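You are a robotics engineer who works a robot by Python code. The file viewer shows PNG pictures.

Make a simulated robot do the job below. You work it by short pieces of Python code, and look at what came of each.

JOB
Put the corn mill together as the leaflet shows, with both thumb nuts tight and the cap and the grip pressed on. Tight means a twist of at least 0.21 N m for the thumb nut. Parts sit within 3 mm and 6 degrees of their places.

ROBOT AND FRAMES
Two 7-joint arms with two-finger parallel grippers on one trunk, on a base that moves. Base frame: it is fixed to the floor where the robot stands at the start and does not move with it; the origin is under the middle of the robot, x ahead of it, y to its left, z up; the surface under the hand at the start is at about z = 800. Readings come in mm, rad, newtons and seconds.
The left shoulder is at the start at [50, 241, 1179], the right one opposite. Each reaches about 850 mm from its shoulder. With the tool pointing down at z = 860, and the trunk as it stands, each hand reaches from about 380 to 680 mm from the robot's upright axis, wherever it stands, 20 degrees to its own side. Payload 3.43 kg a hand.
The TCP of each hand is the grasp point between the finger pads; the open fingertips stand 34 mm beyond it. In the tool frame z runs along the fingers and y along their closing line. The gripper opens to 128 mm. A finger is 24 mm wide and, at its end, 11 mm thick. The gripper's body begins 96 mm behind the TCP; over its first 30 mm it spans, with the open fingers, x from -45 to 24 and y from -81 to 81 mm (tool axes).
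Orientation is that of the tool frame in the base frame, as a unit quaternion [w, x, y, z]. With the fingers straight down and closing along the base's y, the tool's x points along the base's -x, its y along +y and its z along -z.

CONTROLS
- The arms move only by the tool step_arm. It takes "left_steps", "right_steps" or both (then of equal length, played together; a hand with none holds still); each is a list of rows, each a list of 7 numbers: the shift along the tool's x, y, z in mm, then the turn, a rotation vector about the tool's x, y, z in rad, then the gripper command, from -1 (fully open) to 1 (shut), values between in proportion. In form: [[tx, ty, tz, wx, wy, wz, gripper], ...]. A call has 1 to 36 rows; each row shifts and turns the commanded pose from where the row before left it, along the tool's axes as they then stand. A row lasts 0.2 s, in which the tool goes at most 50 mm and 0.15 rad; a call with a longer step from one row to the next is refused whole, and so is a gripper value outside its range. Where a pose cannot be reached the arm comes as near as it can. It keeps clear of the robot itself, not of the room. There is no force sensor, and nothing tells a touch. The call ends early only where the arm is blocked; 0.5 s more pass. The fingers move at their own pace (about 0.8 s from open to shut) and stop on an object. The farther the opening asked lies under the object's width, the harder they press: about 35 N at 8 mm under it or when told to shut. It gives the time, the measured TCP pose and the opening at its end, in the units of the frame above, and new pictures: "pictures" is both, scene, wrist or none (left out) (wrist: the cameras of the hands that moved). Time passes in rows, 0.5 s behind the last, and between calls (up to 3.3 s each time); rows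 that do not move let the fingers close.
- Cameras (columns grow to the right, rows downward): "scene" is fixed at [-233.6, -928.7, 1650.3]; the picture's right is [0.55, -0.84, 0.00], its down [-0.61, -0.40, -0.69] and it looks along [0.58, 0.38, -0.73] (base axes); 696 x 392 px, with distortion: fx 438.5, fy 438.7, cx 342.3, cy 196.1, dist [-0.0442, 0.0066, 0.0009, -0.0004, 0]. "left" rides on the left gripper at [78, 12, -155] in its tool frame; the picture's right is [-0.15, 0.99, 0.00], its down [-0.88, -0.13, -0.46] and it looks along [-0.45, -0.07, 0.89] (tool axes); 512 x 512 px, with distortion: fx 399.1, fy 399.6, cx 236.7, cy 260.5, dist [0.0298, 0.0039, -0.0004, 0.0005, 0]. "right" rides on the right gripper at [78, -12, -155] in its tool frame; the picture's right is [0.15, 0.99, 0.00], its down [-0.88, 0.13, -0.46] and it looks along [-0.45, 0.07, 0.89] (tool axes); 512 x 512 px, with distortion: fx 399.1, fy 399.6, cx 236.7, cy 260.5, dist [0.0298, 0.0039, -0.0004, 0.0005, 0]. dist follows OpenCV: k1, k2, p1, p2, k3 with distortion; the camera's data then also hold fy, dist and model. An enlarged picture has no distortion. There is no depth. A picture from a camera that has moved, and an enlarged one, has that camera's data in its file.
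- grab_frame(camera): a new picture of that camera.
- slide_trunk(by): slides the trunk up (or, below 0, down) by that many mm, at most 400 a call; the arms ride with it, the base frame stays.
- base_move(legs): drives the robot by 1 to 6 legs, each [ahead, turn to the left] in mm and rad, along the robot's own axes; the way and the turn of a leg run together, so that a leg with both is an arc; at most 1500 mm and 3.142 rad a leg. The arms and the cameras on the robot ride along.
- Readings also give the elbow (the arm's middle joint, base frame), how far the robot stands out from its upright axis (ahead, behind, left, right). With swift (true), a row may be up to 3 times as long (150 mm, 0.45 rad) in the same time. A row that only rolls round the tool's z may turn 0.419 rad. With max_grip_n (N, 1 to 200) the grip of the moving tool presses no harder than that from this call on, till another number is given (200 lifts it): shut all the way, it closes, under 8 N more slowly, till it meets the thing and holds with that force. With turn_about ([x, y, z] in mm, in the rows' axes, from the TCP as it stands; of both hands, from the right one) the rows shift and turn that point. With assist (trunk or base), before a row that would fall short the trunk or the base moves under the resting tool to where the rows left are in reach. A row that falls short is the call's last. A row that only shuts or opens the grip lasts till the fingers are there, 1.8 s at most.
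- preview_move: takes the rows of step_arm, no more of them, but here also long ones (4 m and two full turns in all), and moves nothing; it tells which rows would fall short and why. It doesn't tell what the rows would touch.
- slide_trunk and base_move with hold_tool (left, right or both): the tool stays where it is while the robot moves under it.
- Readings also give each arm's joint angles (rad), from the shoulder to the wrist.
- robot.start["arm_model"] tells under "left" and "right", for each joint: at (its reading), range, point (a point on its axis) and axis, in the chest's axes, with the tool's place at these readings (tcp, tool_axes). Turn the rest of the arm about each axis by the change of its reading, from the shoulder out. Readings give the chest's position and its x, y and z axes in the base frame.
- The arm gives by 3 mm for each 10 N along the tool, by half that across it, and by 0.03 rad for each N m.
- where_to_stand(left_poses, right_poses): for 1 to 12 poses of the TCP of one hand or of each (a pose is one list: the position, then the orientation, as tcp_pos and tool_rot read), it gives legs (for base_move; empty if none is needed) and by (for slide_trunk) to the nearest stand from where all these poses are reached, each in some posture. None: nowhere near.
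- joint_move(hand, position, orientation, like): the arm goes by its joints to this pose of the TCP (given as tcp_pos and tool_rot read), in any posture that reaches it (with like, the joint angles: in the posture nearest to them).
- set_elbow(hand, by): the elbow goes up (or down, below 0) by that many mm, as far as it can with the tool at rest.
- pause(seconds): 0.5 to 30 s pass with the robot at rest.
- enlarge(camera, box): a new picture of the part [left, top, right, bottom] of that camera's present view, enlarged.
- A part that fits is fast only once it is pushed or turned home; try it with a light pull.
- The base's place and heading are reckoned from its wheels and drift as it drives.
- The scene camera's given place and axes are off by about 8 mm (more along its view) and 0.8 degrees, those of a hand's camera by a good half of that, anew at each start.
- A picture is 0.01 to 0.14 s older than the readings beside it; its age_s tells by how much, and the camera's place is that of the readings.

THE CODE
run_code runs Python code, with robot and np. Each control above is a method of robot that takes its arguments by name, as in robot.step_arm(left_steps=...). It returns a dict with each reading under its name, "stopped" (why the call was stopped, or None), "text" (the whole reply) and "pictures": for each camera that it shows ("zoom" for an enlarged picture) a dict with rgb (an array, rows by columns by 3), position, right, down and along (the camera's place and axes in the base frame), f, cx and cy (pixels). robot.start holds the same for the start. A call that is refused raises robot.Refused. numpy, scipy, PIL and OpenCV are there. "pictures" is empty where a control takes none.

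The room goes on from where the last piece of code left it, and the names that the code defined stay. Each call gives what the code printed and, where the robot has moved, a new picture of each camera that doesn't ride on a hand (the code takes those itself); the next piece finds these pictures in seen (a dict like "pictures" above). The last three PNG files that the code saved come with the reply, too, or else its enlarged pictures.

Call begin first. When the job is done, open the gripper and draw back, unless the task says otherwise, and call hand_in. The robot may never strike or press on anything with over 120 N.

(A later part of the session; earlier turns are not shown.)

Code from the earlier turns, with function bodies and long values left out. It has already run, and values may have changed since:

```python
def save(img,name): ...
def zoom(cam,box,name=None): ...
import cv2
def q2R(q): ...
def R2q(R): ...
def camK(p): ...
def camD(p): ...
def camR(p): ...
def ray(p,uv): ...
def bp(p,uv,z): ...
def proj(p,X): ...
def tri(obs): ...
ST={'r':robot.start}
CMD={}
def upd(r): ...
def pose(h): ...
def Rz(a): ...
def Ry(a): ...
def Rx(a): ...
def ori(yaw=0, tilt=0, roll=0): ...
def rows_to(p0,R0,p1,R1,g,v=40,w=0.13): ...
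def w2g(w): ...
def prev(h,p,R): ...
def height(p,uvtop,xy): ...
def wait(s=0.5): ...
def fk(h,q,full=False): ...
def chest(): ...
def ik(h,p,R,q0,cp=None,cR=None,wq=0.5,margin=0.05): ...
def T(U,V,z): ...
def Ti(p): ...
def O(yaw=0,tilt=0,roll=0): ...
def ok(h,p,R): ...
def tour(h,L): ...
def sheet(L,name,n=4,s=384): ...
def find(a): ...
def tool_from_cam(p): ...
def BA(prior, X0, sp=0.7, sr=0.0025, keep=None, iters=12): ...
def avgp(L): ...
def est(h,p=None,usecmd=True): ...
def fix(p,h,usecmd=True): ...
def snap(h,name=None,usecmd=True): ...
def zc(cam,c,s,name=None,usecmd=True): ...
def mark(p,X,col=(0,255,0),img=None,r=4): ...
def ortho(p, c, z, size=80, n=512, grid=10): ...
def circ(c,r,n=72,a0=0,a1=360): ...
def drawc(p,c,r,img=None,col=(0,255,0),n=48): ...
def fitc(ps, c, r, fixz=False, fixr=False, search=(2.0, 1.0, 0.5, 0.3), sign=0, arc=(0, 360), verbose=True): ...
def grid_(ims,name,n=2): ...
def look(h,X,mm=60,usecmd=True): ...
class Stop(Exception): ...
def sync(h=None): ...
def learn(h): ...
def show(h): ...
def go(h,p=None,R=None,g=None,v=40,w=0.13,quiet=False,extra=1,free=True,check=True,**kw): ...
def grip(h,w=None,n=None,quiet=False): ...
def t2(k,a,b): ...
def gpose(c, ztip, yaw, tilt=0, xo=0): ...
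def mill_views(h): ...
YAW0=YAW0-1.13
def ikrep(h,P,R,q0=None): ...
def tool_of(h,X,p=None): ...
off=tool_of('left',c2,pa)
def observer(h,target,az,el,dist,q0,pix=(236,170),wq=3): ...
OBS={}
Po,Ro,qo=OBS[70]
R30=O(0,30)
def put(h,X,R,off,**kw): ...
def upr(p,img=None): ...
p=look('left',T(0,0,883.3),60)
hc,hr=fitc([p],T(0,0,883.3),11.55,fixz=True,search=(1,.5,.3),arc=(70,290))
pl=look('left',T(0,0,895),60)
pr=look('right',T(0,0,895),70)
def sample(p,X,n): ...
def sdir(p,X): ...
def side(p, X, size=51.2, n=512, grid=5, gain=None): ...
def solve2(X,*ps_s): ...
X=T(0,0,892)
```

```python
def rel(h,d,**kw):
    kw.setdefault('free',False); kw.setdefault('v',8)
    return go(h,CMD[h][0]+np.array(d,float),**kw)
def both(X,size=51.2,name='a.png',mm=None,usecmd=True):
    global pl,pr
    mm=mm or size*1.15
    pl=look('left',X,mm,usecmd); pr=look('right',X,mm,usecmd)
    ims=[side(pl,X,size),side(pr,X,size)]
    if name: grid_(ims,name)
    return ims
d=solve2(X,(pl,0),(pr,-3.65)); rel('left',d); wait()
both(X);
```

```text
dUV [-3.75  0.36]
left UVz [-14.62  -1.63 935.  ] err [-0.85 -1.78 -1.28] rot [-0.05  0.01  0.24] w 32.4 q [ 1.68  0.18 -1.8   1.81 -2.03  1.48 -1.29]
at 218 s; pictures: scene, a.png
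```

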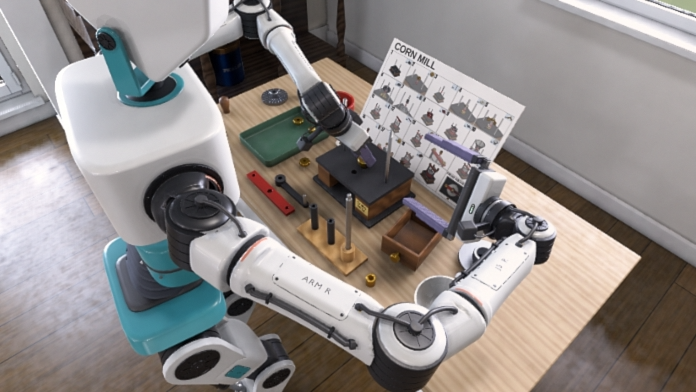

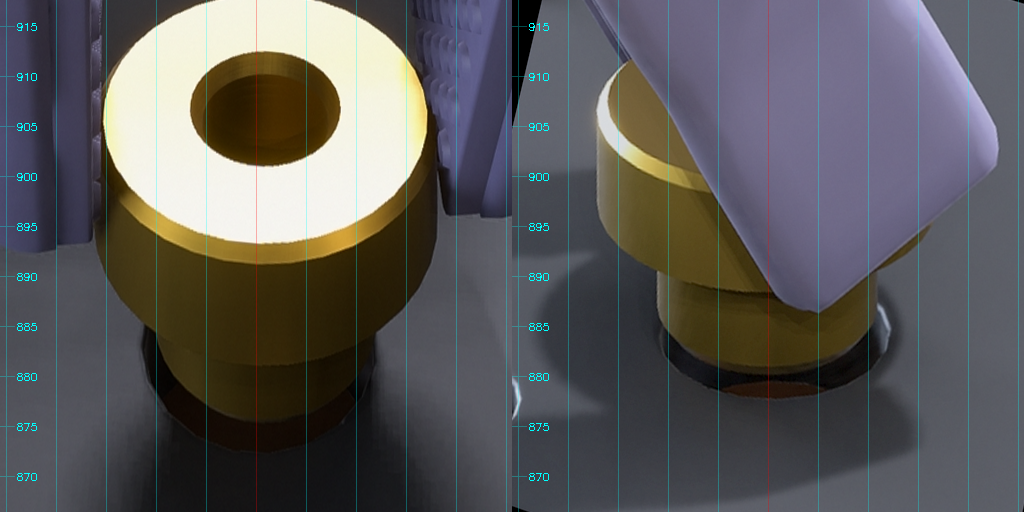

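```python
d=solve2(X,(pl,-0.4),(pr,0.5)); rel('left',d+[0,0,-3],v=2); rel('left',[0,0,-4],v=2); wait()
i1=both(X,name=None)
grid_(i1,'a.png')
```

```text
dUV [0.66 0.34]
left UVz [-12.35  -0.12 933.3 ] err [ 0.76 -0.61  0.02] rot [0.06 0.02 0.27] w 32.4 q [ 1.68  0.18 -1.8   1.81 -2.03  1.47 -1.29]
left UVz [-13.39   0.2  929.4 ] err [-0.27 -0.3   0.12] rot [0.06 0.02 0.27] w 32.4 q [ 1.67  0.18 -1.81  1.8  -2.04  1.47 -1.28]
at 220 s; pictures: scene, a.png
```

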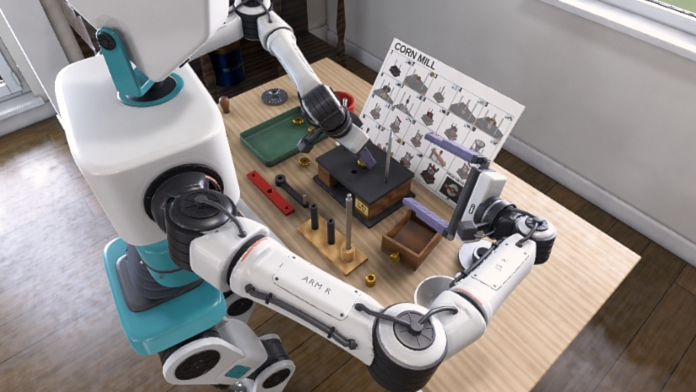

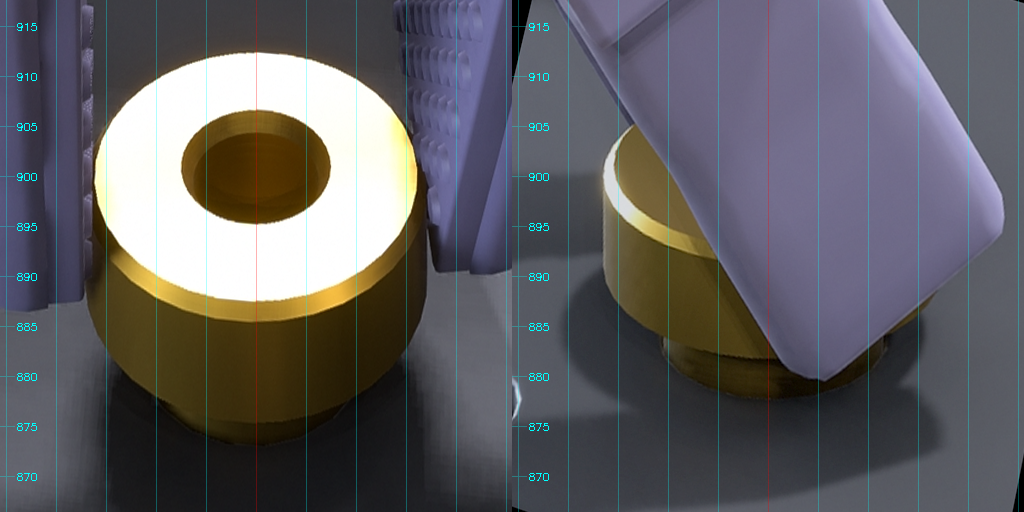

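```python
rel('left',[0,0,-7.7],v=2); wait(); show('left')
i1=both(X,name=None)
grip('left',55); go('left',CMD['left'][0]+Rz(YAW0)@np.array([-30,0,45.]),v=15); wait()
i2=both(X,name=None); grid_(i1+i2,'a.png')
```

```text
left UVz [-12.82  -0.99 922.  ] err [ 0.29 -1.48  0.42] rot [ 0.05 -0.09  0.39] w 32.4 q [ 1.66  0.17 -1.82  1.8  -2.06  1.46 -1.28]
left UVz [-12.82  -0.99 922.  ] err [ 0.29 -1.48  0.42] rot [ 0.05 -0.09  0.39] w 32.4 q [ 1.66  0.17 -1.82  1.8  -2.06  1.46 -1.28]
left UVz [-14.14  -0.76 920.6 ] err [-1.03 -1.25 -0.98] rot [ 0.05 -0.09  0.39] w 55.5 q [ 1.66  0.17 -1.82  1.8  -2.06  1.46 -1.27]
left UVz [-43.3   -0.23 965.6 ] err [-0.19 -0.72 -0.98] rot [ 0.05 -0.09  0.39] w 55.5 q [ 1.74  0.17 -1.74  1.9  -1.96  1.56 -1.23]
at 225 s; pictures: scene, a.png
```

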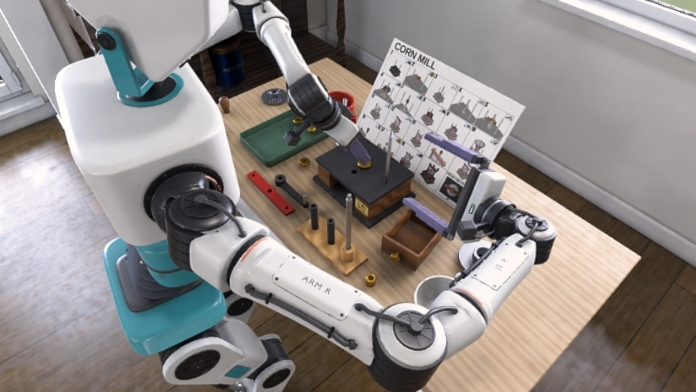

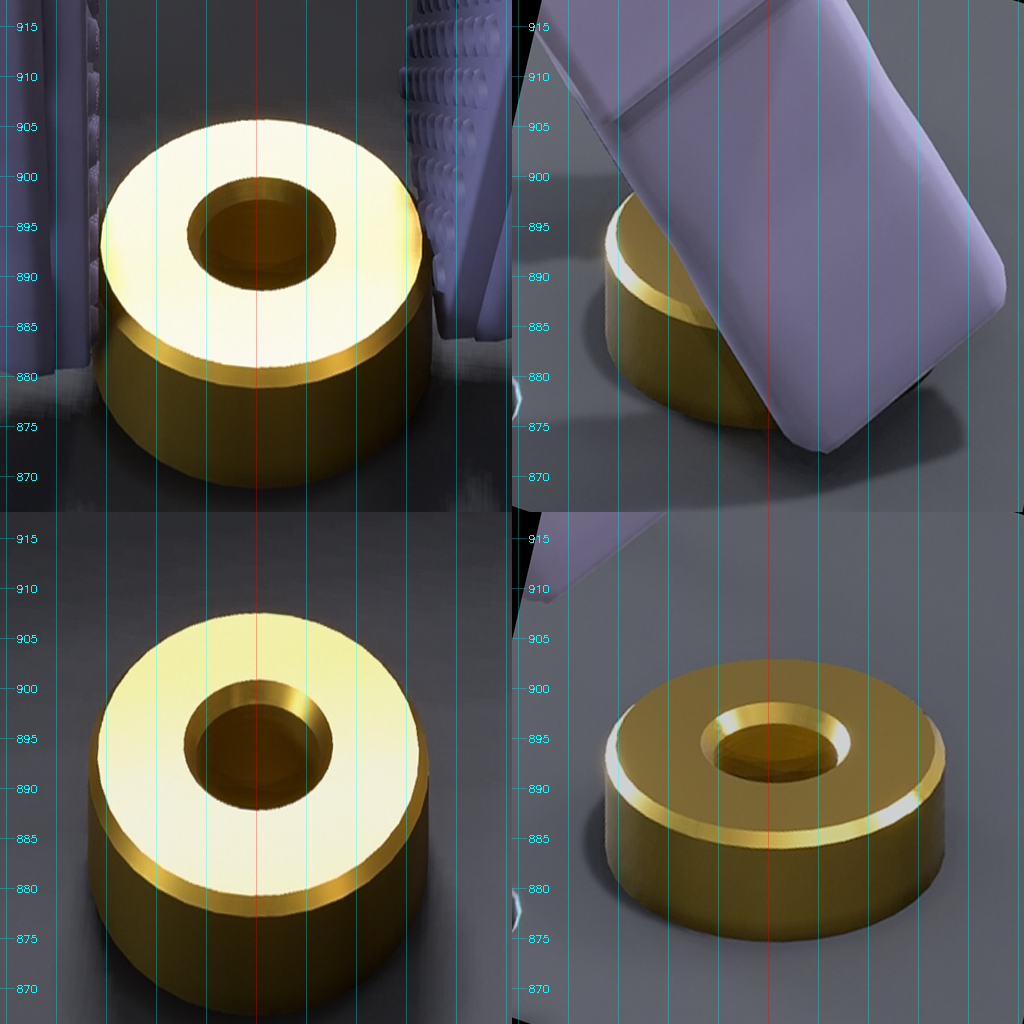

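```python
BUSH=T(0.5,-0.1,894.5)
go('left',T(-80,0,1120),R30,g=-1)
go('left',T(-80,200,1130),O(-30,35))
PoL,RoL,qoL=observer('left',T(0,0,1000),-70,15,400,qo)
go('left',PoL+[0,0,80],RoL); go('left',PoL,RoL)
go('right',Po+[0,0,90],Ro); go('right',T(-130,-190,1130),O(20,20)); go('right',T(-180,-150,1110),O(0,0)); wait()
s1=snap('right'); s2=look('right',T(-195,-150,1010),50)
grid_([s1['rgb'],s2['rgb']],'a.png')
```

```text
left UVz [ -80.92    0.71 1122.  ] err [-0.92  0.71  2.  ] rot [-0.01  0.02  0.1 ] w 127.4 q [ 2.04  0.17 -1.5   1.87 -1.59  1.72 -1.31]
left UVz [ -80.2   200.36 1128.9 ] err [-0.2   0.36 -1.1 ] rot [-0.14 -0.11 -0.11] w 127.4 q [ 1.93  1.15 -1.3   2.41 -1.51  1.48 -2.2 ]
e 0.1 [ 1.23  1.51 -1.46  1.93 -0.18  0.86 -2.8 ] tcp [ -40.  226. 1054.] z [ 0.1  -0.98 -0.19] x [-0.89 -0.18  0.43] elbow [-321.  600. 1164.] wrist [ -65.  456. 1099.]
left UVz [ -39.19  225.26 1132.5 ] err [ 1.29 -0.41 -1.23] rot [-0.12  0.19  0.21] w 127.4 q [ 1.39  1.54 -1.37  1.96 -0.26  0.91 -2.5 ]
left UVz [ -41.    225.76 1054.6 ] err [-0.52  0.09  0.87] rot [-0.    0.23  0.02] w 127.4 q [ 1.23  1.51 -1.46  1.93 -0.18  0.86 -2.8 ]
right UVz [ -50.51 -232.17 1143.9 ] err [-0.01 -0.12  0.35] rot [-0.15  0.01  0.01] w 128.0 q [ 1.5   1.14 -1.42  1.38 -0.26  1.4  -2.59]
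right UVz [-129.79 -189.98 1130.6 ] err [0.21 0.02 0.6 ] rot [ 0.01 -0.29 -0.34] w 128.0 q [ 2.07  1.04 -1.48  2.14 -1.28  1.58 -2.49]
right UVz [-180.14 -149.32 1110.  ] err [-0.14  0.68  0.  ] rot [-0.34 -0.05 -0.15] w 128.0 q [ 2.08  0.81 -1.55  2.09 -1.08  1.73 -1.97]
at 238 s; pictures: scene, a.png
```

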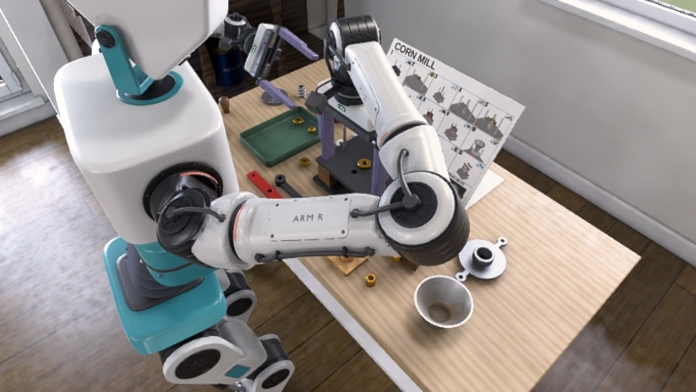

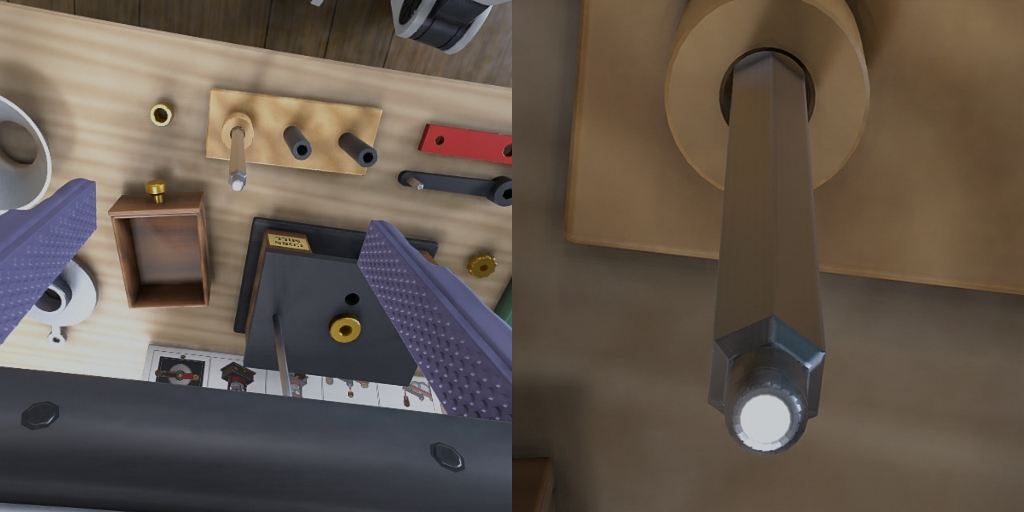

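```python
go('right',T(-140,-220,1100),O(25,0)); wait()
s3=look('right',T(-184,-145,1005),60); s4=look('right',T(-184,-145,845),70); s5=look('left',T(-184,-145,930),260)
grid_([s3['rgb'],s4['rgb'],upr(s5),snap('left')['rgb']],'a.png')
```

```text
right UVz [-141.12 -221.4  1099.9 ] err [-1.12 -1.4  -0.1 ] rot [-0.11 -0.04  0.13] w 128.0 q [ 1.98  0.94 -1.54  1.96 -1.21  1.8  -2.67]
at 239 s; pictures: scene, a.png
```

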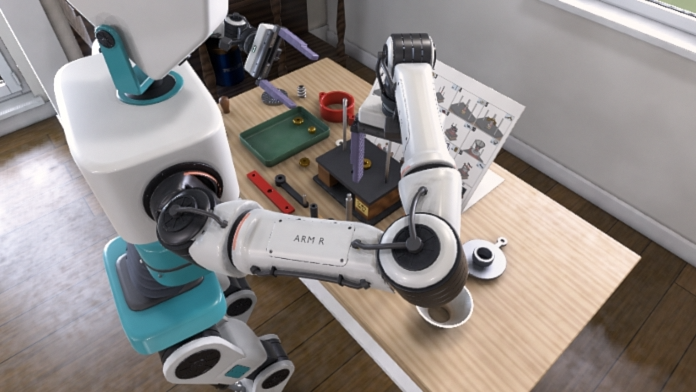

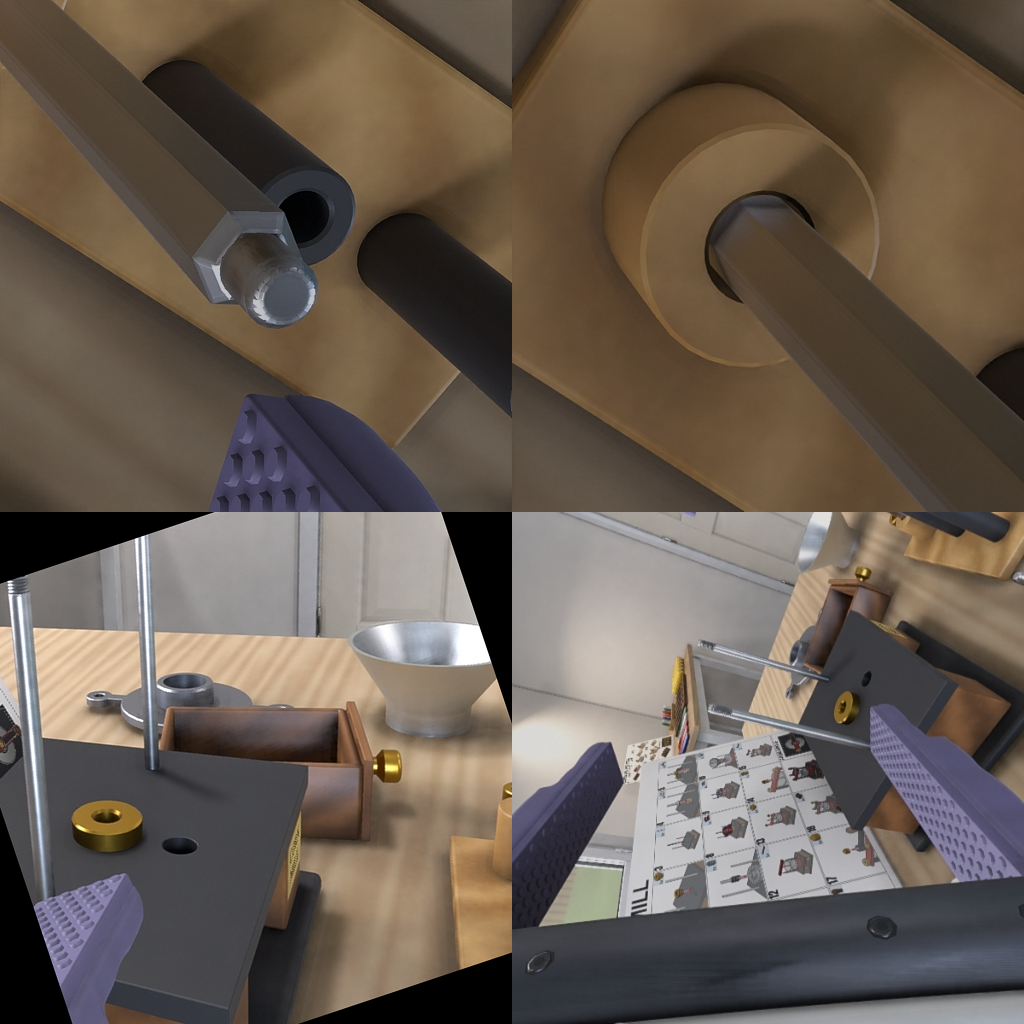

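```python
tip,e=tri([(s2,(765-512,418)),(s3,(287,295))]); print('tip',Ti(tip),e)
tip,tr_=fitc([s2,s3],tip,2.5,search=(.4,.2))
hb,e=tri([(s2,(768-512,95)),(s4,(760-512,246))]); print('holder',Ti(hb),e)
grid_([ortho(s2,Ti(tip)[:2],tip[2]-13,25.6,512,5),ortho(s3,Ti(tip)[:2],tip[2]-13,25.6,512,5),side(s2,tip-[0,0,10]),side(s3,tip-[0,0,10])],'a.png')
```

```text
tip [-183.74 -148.4  1024.7 ] [0.2866819704897513, 0.2866819704897326]
circle [-183.45 -148.3  1024.69] r 2.35 mad 0.025 n 139
holder [-183.77 -147.92  849.26] [0.27495930837117605, 0.2749593083711325]
at 239 s; pictures: a.png
```

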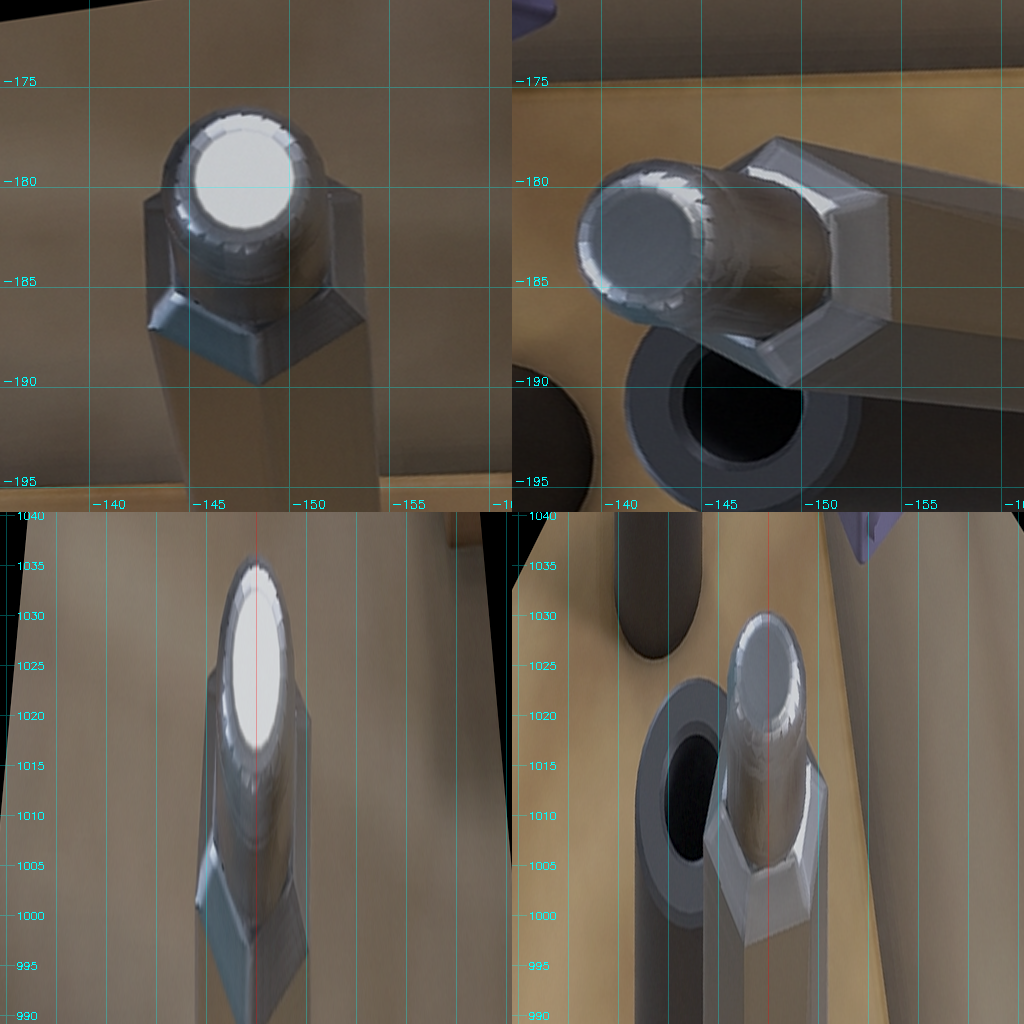

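```python
P,R=gpose(tip,962,2,0,0)
go('right',P+[0,0,100],R,g=w2g(40)); go('right',P+[0,0,50],R,v=20); wait()
p=look('right',tip,40); c,_=fitc([p],tip,2.35,fixz=True,search=(1.2,.5,.2))
assert np.linalg.norm(c-tip)<1.8
go('right',P,R,v=15); wait(); 
p=look('right',tip,40); c,_=fitc([p],tip,2.35,fixz=True,search=(1.2,.5,.2)); print(tool_of('right',c,p))
grid_([drawc(p,c,2.35),snap('right')['rgb']],'a.png')
```

```text
right UVz [-183.4  -147.47 1095.2 ] err [ 0.05  0.83 -0.8 ] rot [-0.17  0.32 -0.06] w 40.3 q [ 2.06  0.82 -1.57  2.12 -1.09  1.7  -2.  ]
right UVz [-183.88 -146.89 1045.2 ] err [-0.43  1.41 -0.8 ] rot [-0.17  0.32  0.05] w 40.3 q [ 1.96  0.84 -1.62  2.19 -1.22  1.62 -1.97]
circle [-184.   -148.2  1024.69] r 2.67 mad 0.041 n 80
right UVz [-183.68 -148.29  994.9 ] err [-0.23  0.01 -1.1 ] rot [ 0.26 -0.19 -0.06] w 40.3 q [ 1.87  0.85 -1.7   2.24 -1.36  1.52 -1.96]
circle [-184.31 -148.77 1024.69] r 2.66 mad 0.040 n 79
[  0.72  -0.49 -29.17]
at 244 s; pictures: scene, a.png
```

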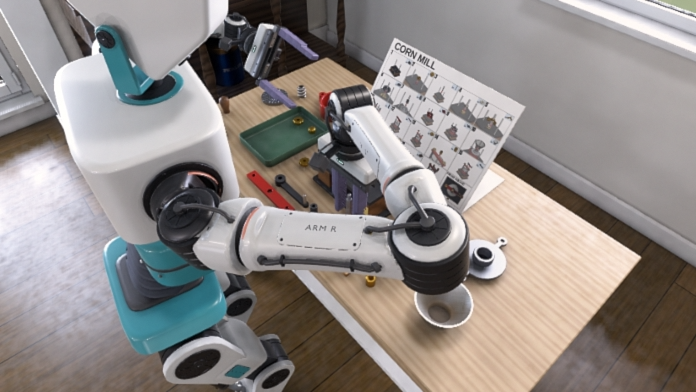

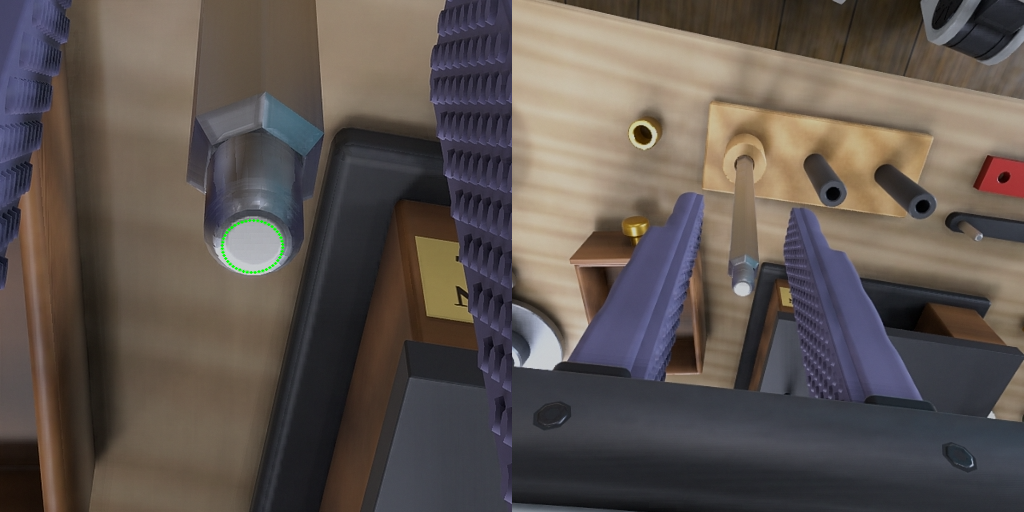

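```python
grip('right',n=40); assert 6<ST['r']['right_width']<13
rel('right',[0,0,50],v=8); rel('right',[0,0,75],v=25); wait()
pa=snap('right')
go('right',T(-130,0,996+125),free=False,v=25); go('right',T(-30,0,996+125),free=False,v=25); wait()
pL=look('left',T(-30,0,1020),260)
grid_([pa['rgb'],snap('right')['rgb'],side(pL,T(-30,0,1020),256,512,20),upr(snap('left'))],'a.png')
```

```text
right UVz [-183.55 -148.36  995.2 ] err [-0.07 -0.06 -0.63] rot [ 0.11 -0.18 -0.17] w 10.6 q [ 1.87  0.85 -1.7   2.24 -1.36  1.52 -1.95]
right UVz [-183.37 -148.61 1045.1 ] err [ 0.11 -0.32 -0.74] rot [ 0.34 -0.14 -0.17] w 10.6 q [ 1.97  0.85 -1.63  2.2  -1.22  1.6  -1.98]
right UVz [-183.83 -148.12 1120.7 ] err [-0.34  0.17 -0.13] rot [ 0.34 -0.14 -0.05] w 10.6 q [ 2.1   0.81 -1.54  2.08 -1.04  1.74 -2.01]
right UVz [-128.83   -0.58 1121.3 ] err [ 1.17 -0.58  0.3 ] rot [ 0.34 -0.14 -0.17] w 10.6 q [ 2.07  0.29 -1.56  1.72 -1.07  1.64 -1.87]
right UVz [ -30.28   -0.85 1120.4 ] err [-0.28 -0.85 -0.6 ] rot [ 0.22 -0.16 -0.05] w 10.6 q [ 2.01  0.14 -1.62  1.29 -1.16  1.7  -2.17]
at 252 s; pictures: scene, a.png
```

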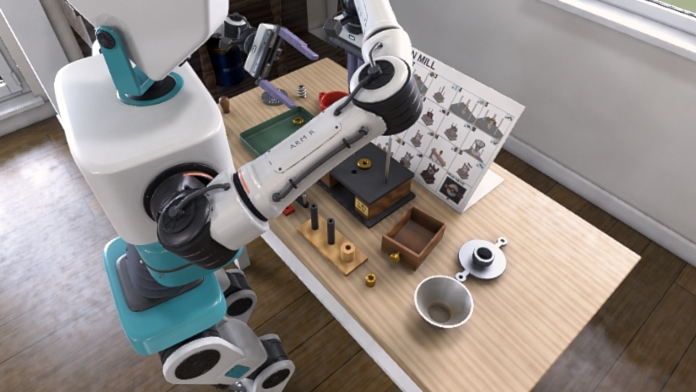

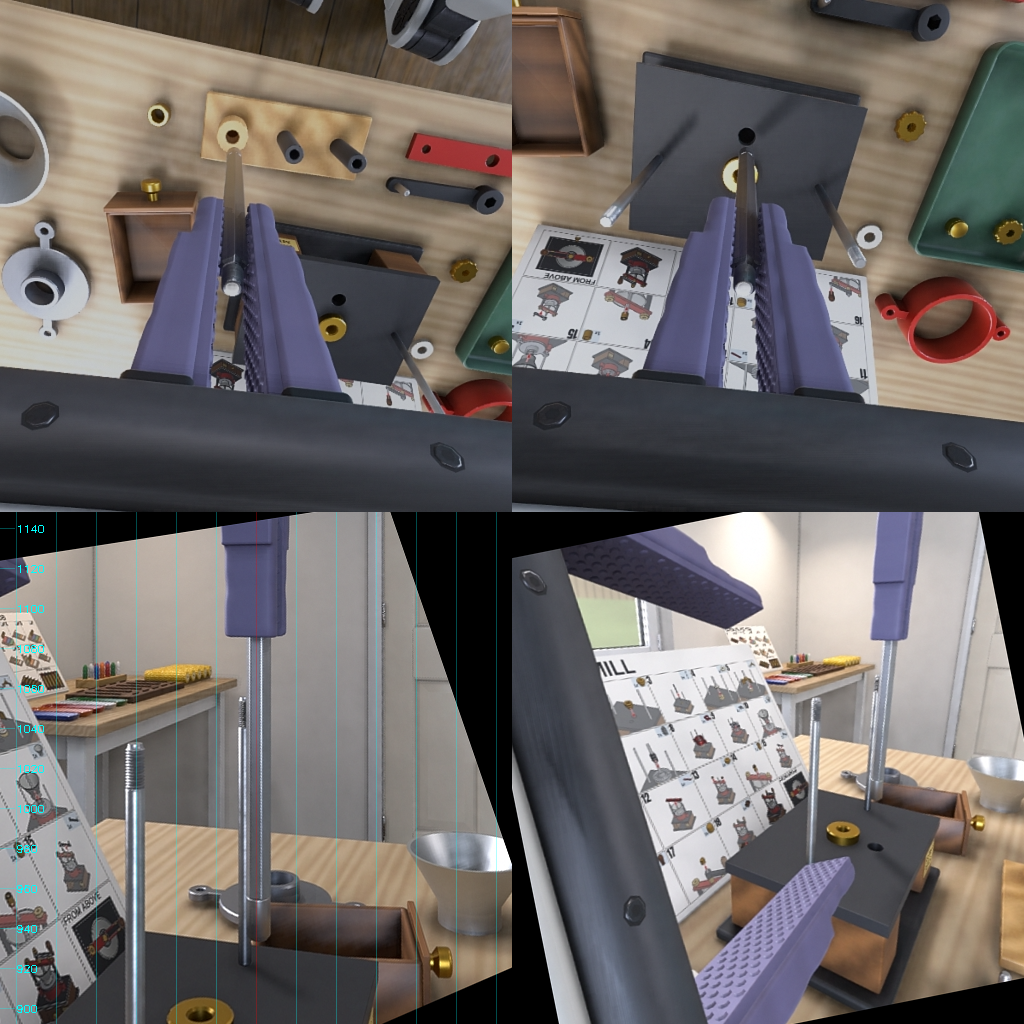

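```python
go('right',T(1,0,1121),free=False,v=15); go('right',T(1,0,1085),free=False,v=10); wait()
X=T(0.5,0,900); both(X);
```

```text
right UVz [   1.27   -1.4  1120.9 ] err [ 0.27 -1.4  -0.1 ] rot [ 0.34 -0.14 -0.17] w 10.6 q [ 1.99  0.07 -1.63  1.11 -1.18  1.73 -2.28]
right UVz [   1.97   -0.56 1083.4 ] err [ 0.97 -0.56 -1.6 ] rot [ 0.22 -0.16 -0.05] w 10.6 q [ 1.93  0.1  -1.65  1.18 -1.22  1.66 -2.25]
at 255 s; pictures: scene, a.png
```

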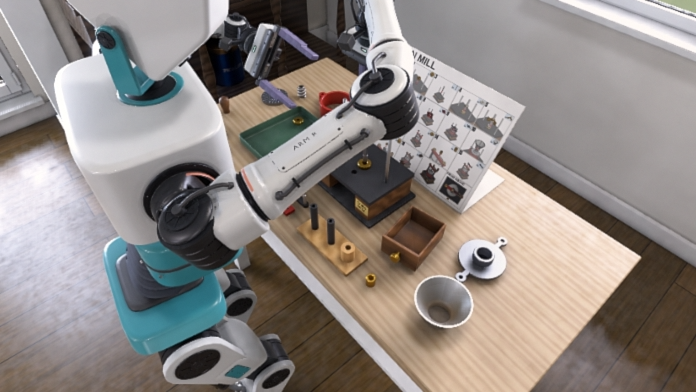

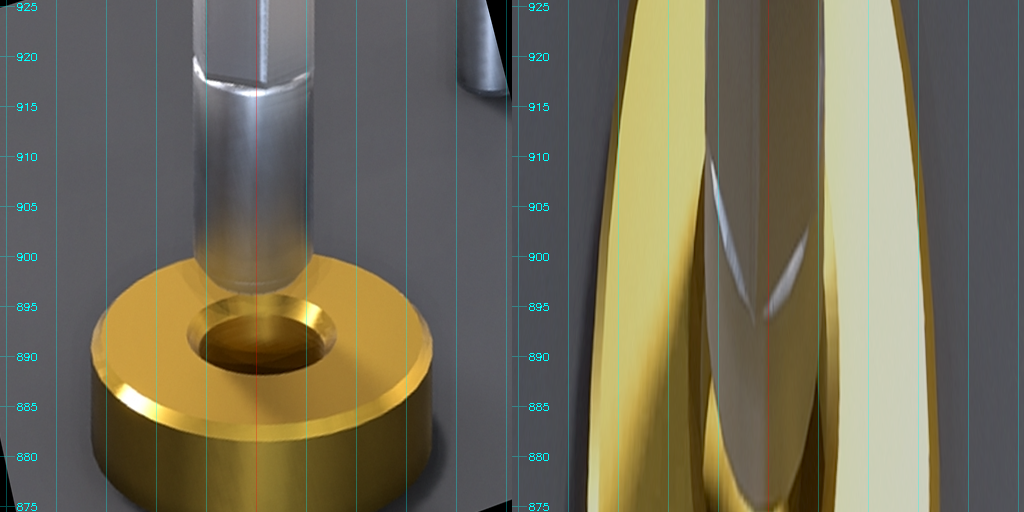

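```python
d=solve2(X,(pl,0.8),(pr,-0.2)); rel('right',d+[0,0,-3],v=2); rel('right',[0,0,-9],v=2); wait(); show('right')
both(X);
```

```text
dUV [-0.87  0.05]
right UVz [   0.08   -1.23 1080.9 ] err [-0.05 -1.28 -1.1 ] rot [ 0.22 -0.16 -0.05] w 10.6 q [ 1.93  0.1  -1.65  1.19 -1.22  1.66 -2.24]
right UVz [   0.69    0.93 1073.2 ] err [0.56 0.89 0.2 ] rot [ 0.22 -0.16 -0.05] w 10.6 q [ 1.91  0.1  -1.66  1.21 -1.23  1.64 -2.23]
right UVz [   0.72    0.84 1073.2 ] err [0.58 0.79 0.2 ] rot [ 0.34 -0.14 -0.05] w 10.6 q [ 1.91  0.11 -1.66  1.21 -1.23  1.64 -2.23]
at 258 s; pictures: scene, a.png
```

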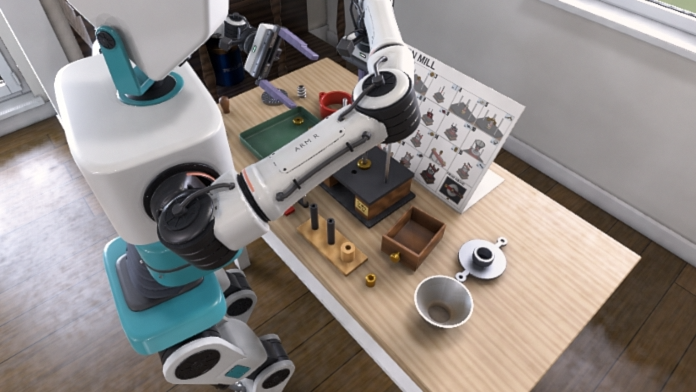

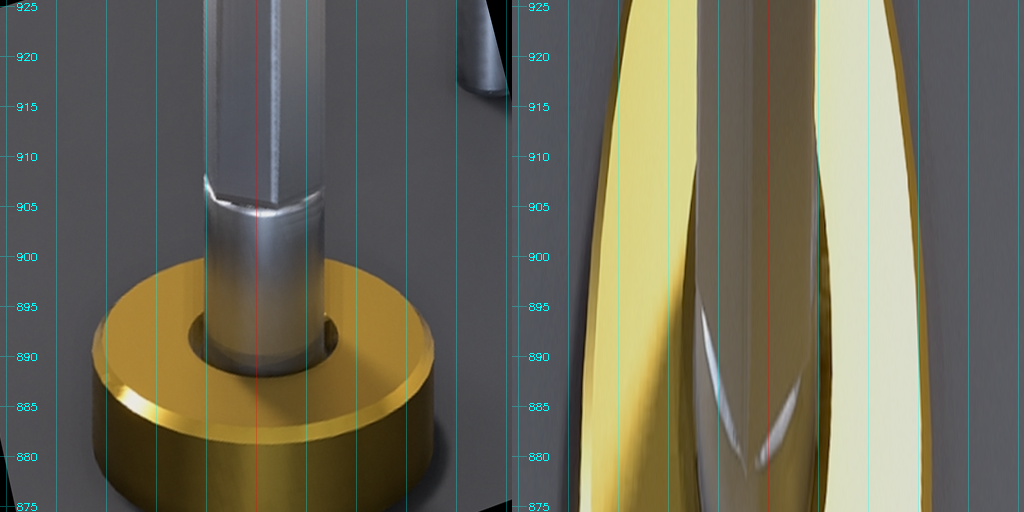

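```python
ims=[]
for dz in (-10,-2,-2,-2):
    rel('right',[0,0,dz],v=2,quiet=True); wait(); show('right')
    p=look('left',X,45); ims.append(side(p,T(0.5,0,897),25.6))
    if pose('right')[0][2]-CMD['right'][0][2]>1.5: break
grid_(ims,'a.png')
```

```text
right UVz [   0.24   -0.03 1063.8 ] err [ 0.11 -0.08  0.8 ] rot [ 0.34 -0.14 -0.05] w 10.6 q [ 1.9   0.11 -1.67  1.22 -1.24  1.62 -2.23]
right UVz [   1.16    0.03 1061.3 ] err [ 1.03 -0.01  0.3 ] rot [ 0.34 -0.14 -0.05] w 10.6 q [ 1.89  0.11 -1.67  1.22 -1.25  1.62 -2.22]
right UVz [   2.07   -0.22 1059.2 ] err [ 1.94 -0.27  0.2 ] rot [ 0.34 -0.14 -0.05] w 10.6 q [ 1.89  0.11 -1.67  1.22 -1.25  1.62 -2.22]
right UVz [   1.79   -0.31 1058.9 ] err [ 1.65 -0.35  1.9 ] rot [ 0.36 -0.26 -0.05] w 10.6 q [ 1.89  0.11 -1.67  1.23 -1.25  1.62 -2.22]
at 263 s; pictures: scene, a.png
```

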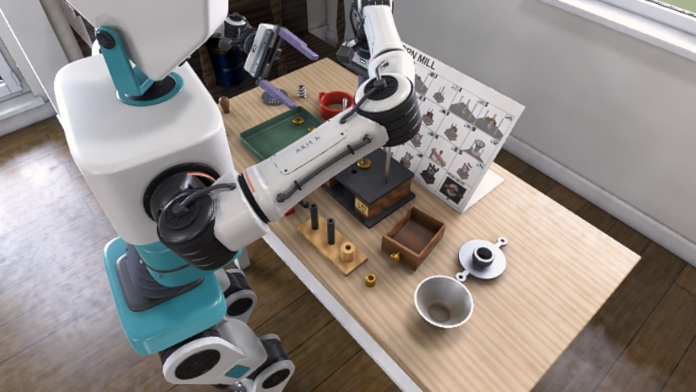

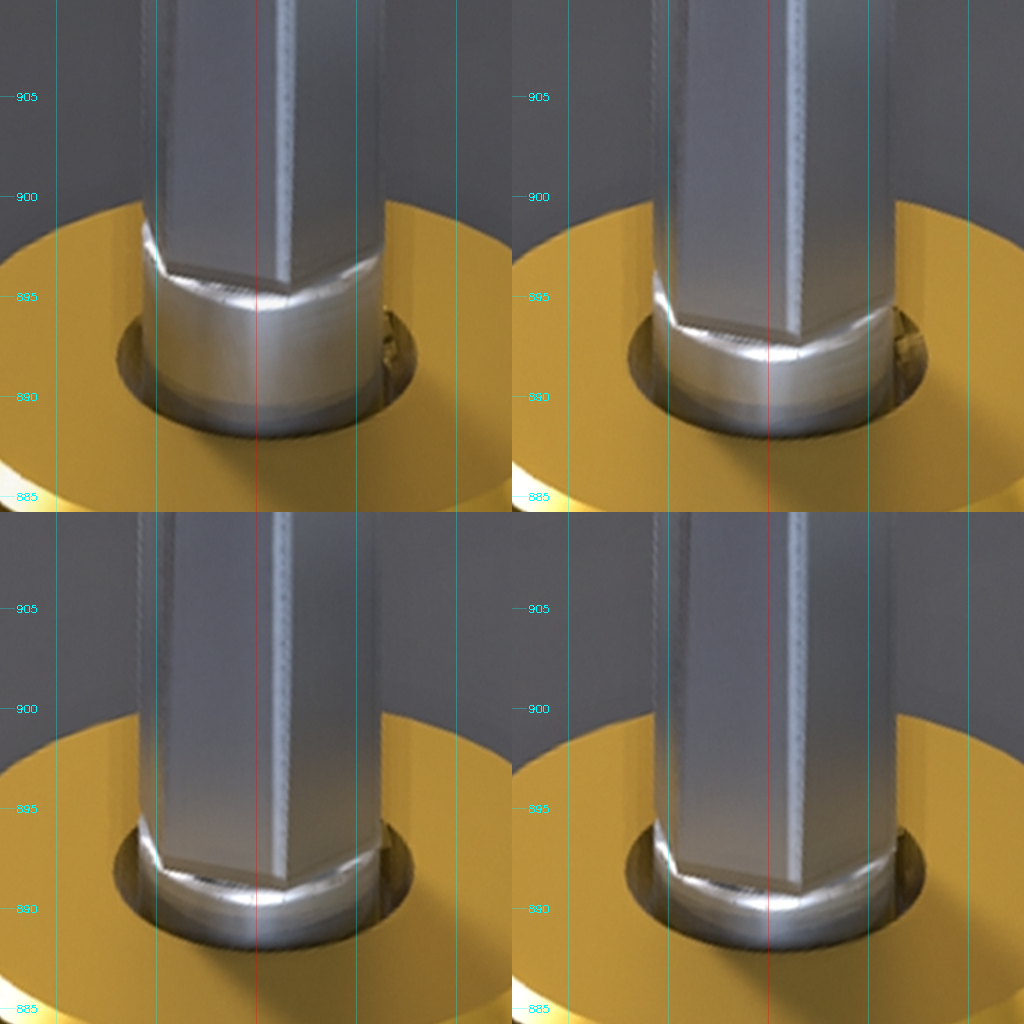

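```python
rel('right',[0,0,1.5],quiet=True); grip('right',40); rel('right',[0,0,95],v=20,free=True); wait()
X=T(0,0,1080)
pl=look('left',X,60); pr=look('right',X,60)
p2=look('left',T(0,0,897),45)
grid_([side(pl,X),ortho(pr,(0,0),1075,25.6,512,5),side(p2,T(0.5,0,897),25.6),side(look('left',T(0,0,990),260),T(0,0,990),256,512,20)],'a.png')
```

```text
right UVz [   1.81   -0.4  1058.9 ] err [ 1.68 -0.45  0.4 ] rot [ 0.34 -0.14 -0.17] w 39.4 q [ 1.89  0.11 -1.67  1.23 -1.25  1.62 -2.22]
right UVz [   0.19    0.16 1152.7 ] err [ 0.06  0.11 -0.8 ] rot [ 0.34 -0.14 -0.05] w 39.4 q [ 2.04  0.04 -1.61  1.03 -1.15  1.78 -2.31]
at 267 s; pictures: scene, a.png
```

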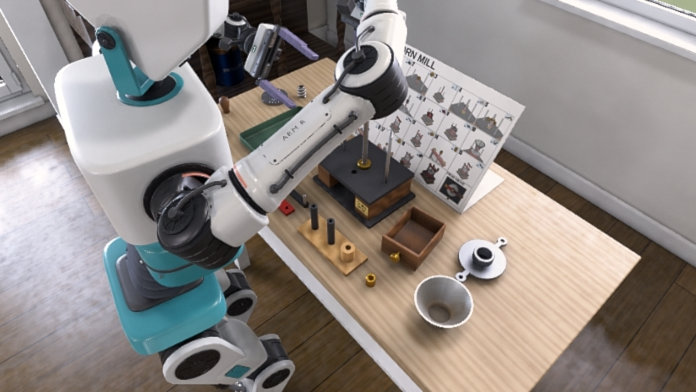

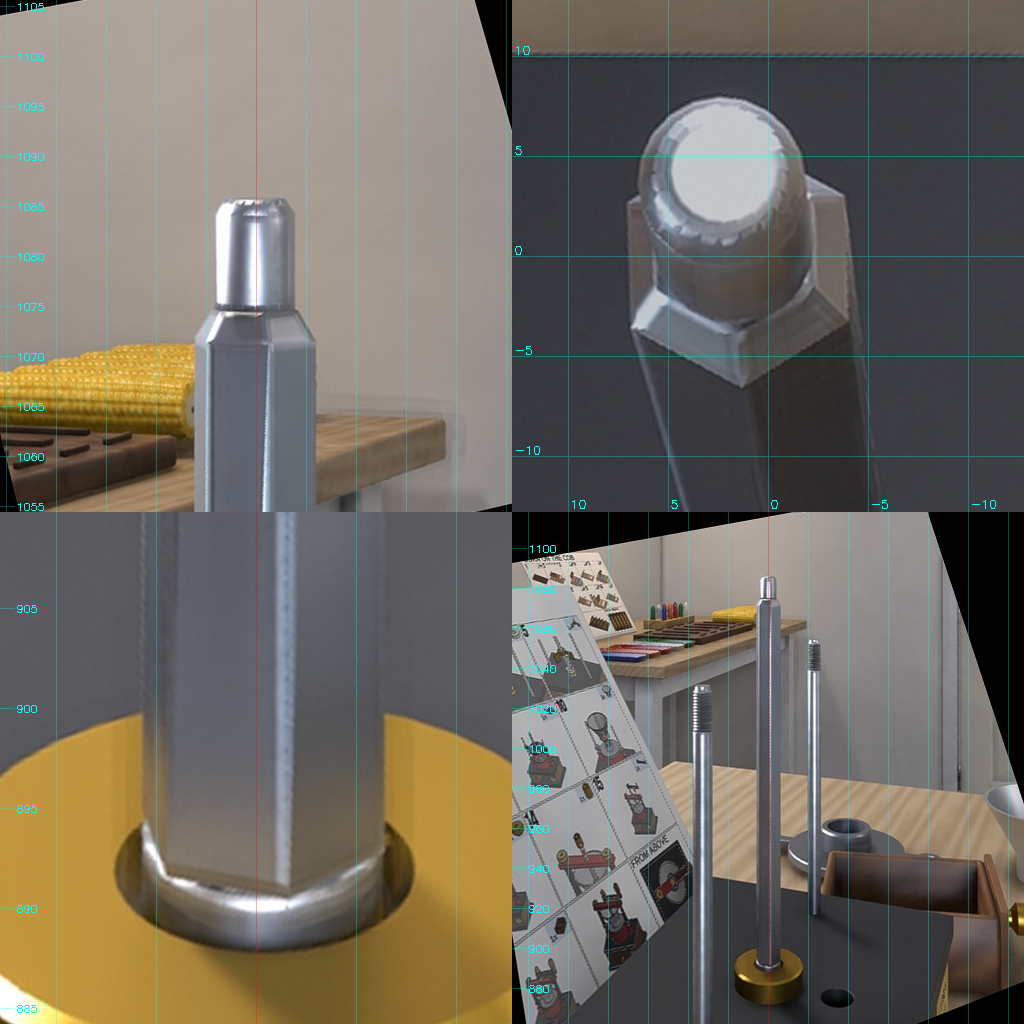

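```python
TIP=T(0.3,1.0,1088)
def r_obs():
    go('right',T(-100,-170,1160),O(35,30),g=-1,quiet=True); go('right',Po+[0,0,90],Ro,quiet=True); go('right',Po,Ro)
def l_obs():
    go('left',T(-80,220,1150),O(-30,35),g=-1,quiet=True); go('left',PoL+[0,0,90],RoL,quiet=True); go('left',PoL,RoL)
def l_unobs():
    go('left',PoL+[0,0,70],RoL,quiet=True); go('left',T(-60,250,1120),O(-25,30))
def r_unobs():
    go('right',Po+[0,0,90],Ro,quiet=True); go('right',T(-100,-230,1140),O(20,20))
go('right',T(-60,-60,1160),quiet=True); r_obs(); l_unobs()
go('left',T(30,215,1000),O(-25,5)); wait(); w1=look('left',T(66,170,805),70)
go('left',T(30,190,900),O(-25,30)); wait(); w2=look('left',T(66,170,805),70)
grid_([ortho(w1,(66,170),806,51.2),ortho(w2,(66,170),806,51.2),w2['rgb'],upr(snap('right'))],'a.png')
```

```text
right UVz [ -49.67 -231.81 1053.4 ] err [ 0.83  0.23 -0.15] rot [-0.01 -0.14  0.17] w 128.4 q [ 1.34  1.12 -1.49  1.35 -0.24  1.37 -2.82]
left UVz [ -59.87  250.31 1120.  ] err [0.13 0.31 0.  ] rot [ 0.25 -0.24  0.24] w 127.4 q [ 1.8   1.23 -1.21  2.33 -1.51  1.59 -2.3 ]
left UVz [ 29.42 215.16 998.4 ] err [-0.58  0.16 -1.6 ] rot [ 0.07  0.08 -0.24] w 127.4 q [ 1.59  0.81 -1.44  1.73 -1.58  1.65 -2.51]
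left UVz [ 30.35 189.88 899.5 ] err [ 0.35 -0.12 -0.5 ] rot [-0.24 -0.1  -0.12] w 127.4 q [ 1.3   0.99 -1.52  2.09 -2.2   1.14 -2.21]
at 282 s; pictures: scene, a.png
```

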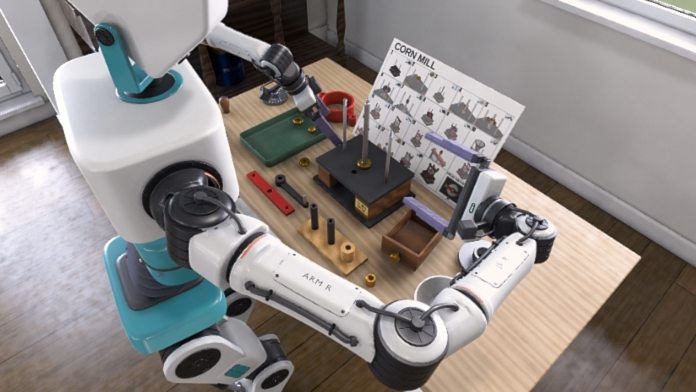

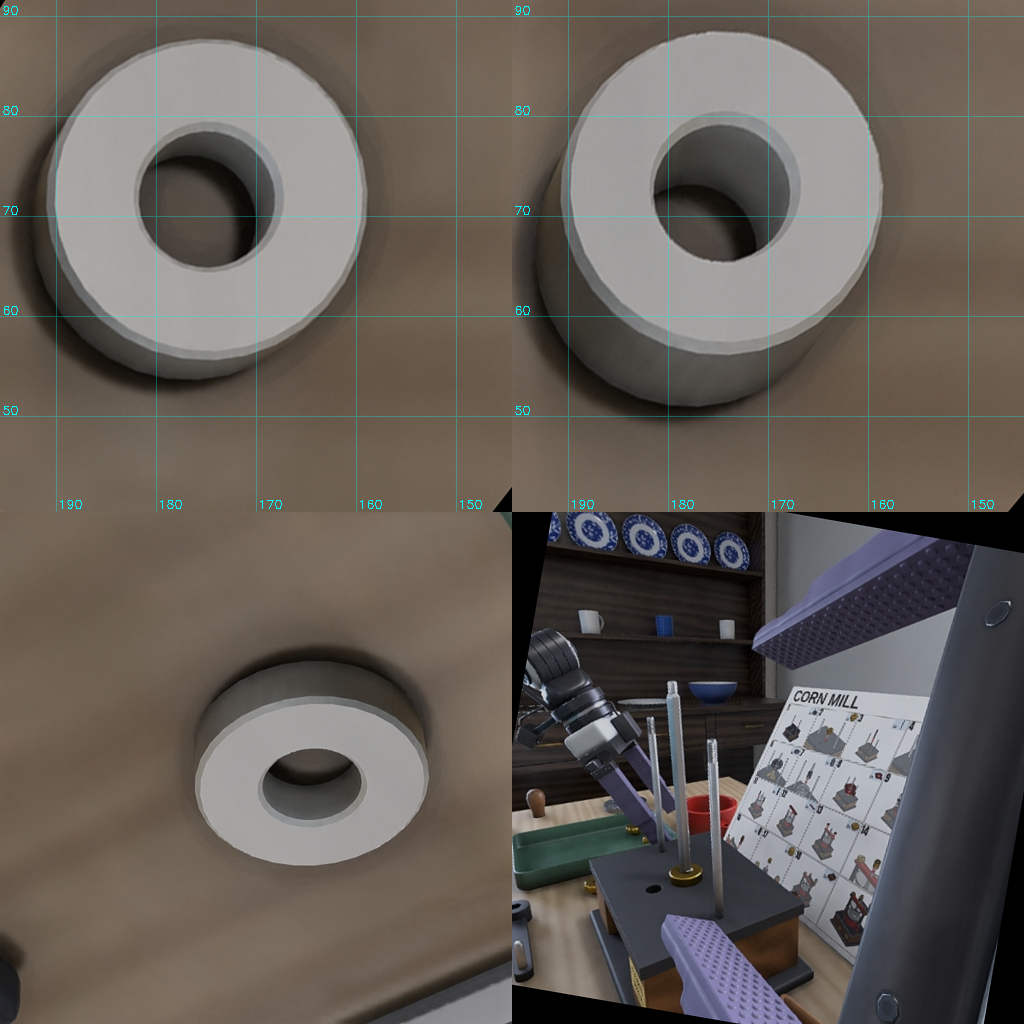

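```python
grip('left',50,quiet=True)
wc,wr=fitc([w1,w2],T(71.5,175,807),7.4,search=(.4,.3,.2))
wc2,wr2=fitc([w1,w2],wc,15.35,search=(.3,.2))
P,R=gpose(wc,800.3,-25,30,7.5)
go('left',P+[0,0,25],R,v=20); wait()
p=look('left',wc,60); c1,_=fitc([p],wc,15.35,fixz=True,search=(1.5,.5,.2))
assert np.linalg.norm(c1-wc)<2.5
go('left',P,R,v=5,free=False); wait(); show('left')
p=look('left',wc,70); grid_([p['rgb'],snap('left')['rgb']],'a.png')
```

```text
circle [ 71.29 175.16 807.82] r 7.44 mad 0.018 n 176
circle [ 71.37 175.13 807.76] r 15.36 mad 0.022 n 178
left UVz [ 60.91 179.03 860.3 ] err [-0.87 -0.57 -0.44] rot [-0.3   0.13 -0.27] w 50.0 q [ 1.24  0.89 -1.55  1.92 -2.25  1.06 -2.25]
circle [ 70.73 175.37 807.82] r 15.98 mad 0.013 n 90
left UVz [ 61.25 178.92 834.8 ] err [-0.52 -0.68 -0.94] rot [-0.37  0.02 -0.05] w 50.0 q [ 1.2   0.88 -1.57  1.88 -2.3   1.01 -2.23]
left UVz [ 61.25 178.92 834.7 ] err [-0.52 -0.68 -1.04] rot [-0.23  0.01 -0.13] w 50.0 q [ 1.2   0.88 -1.57  1.88 -2.3   1.01 -2.23]
at 288 s; pictures: scene, a.png
```

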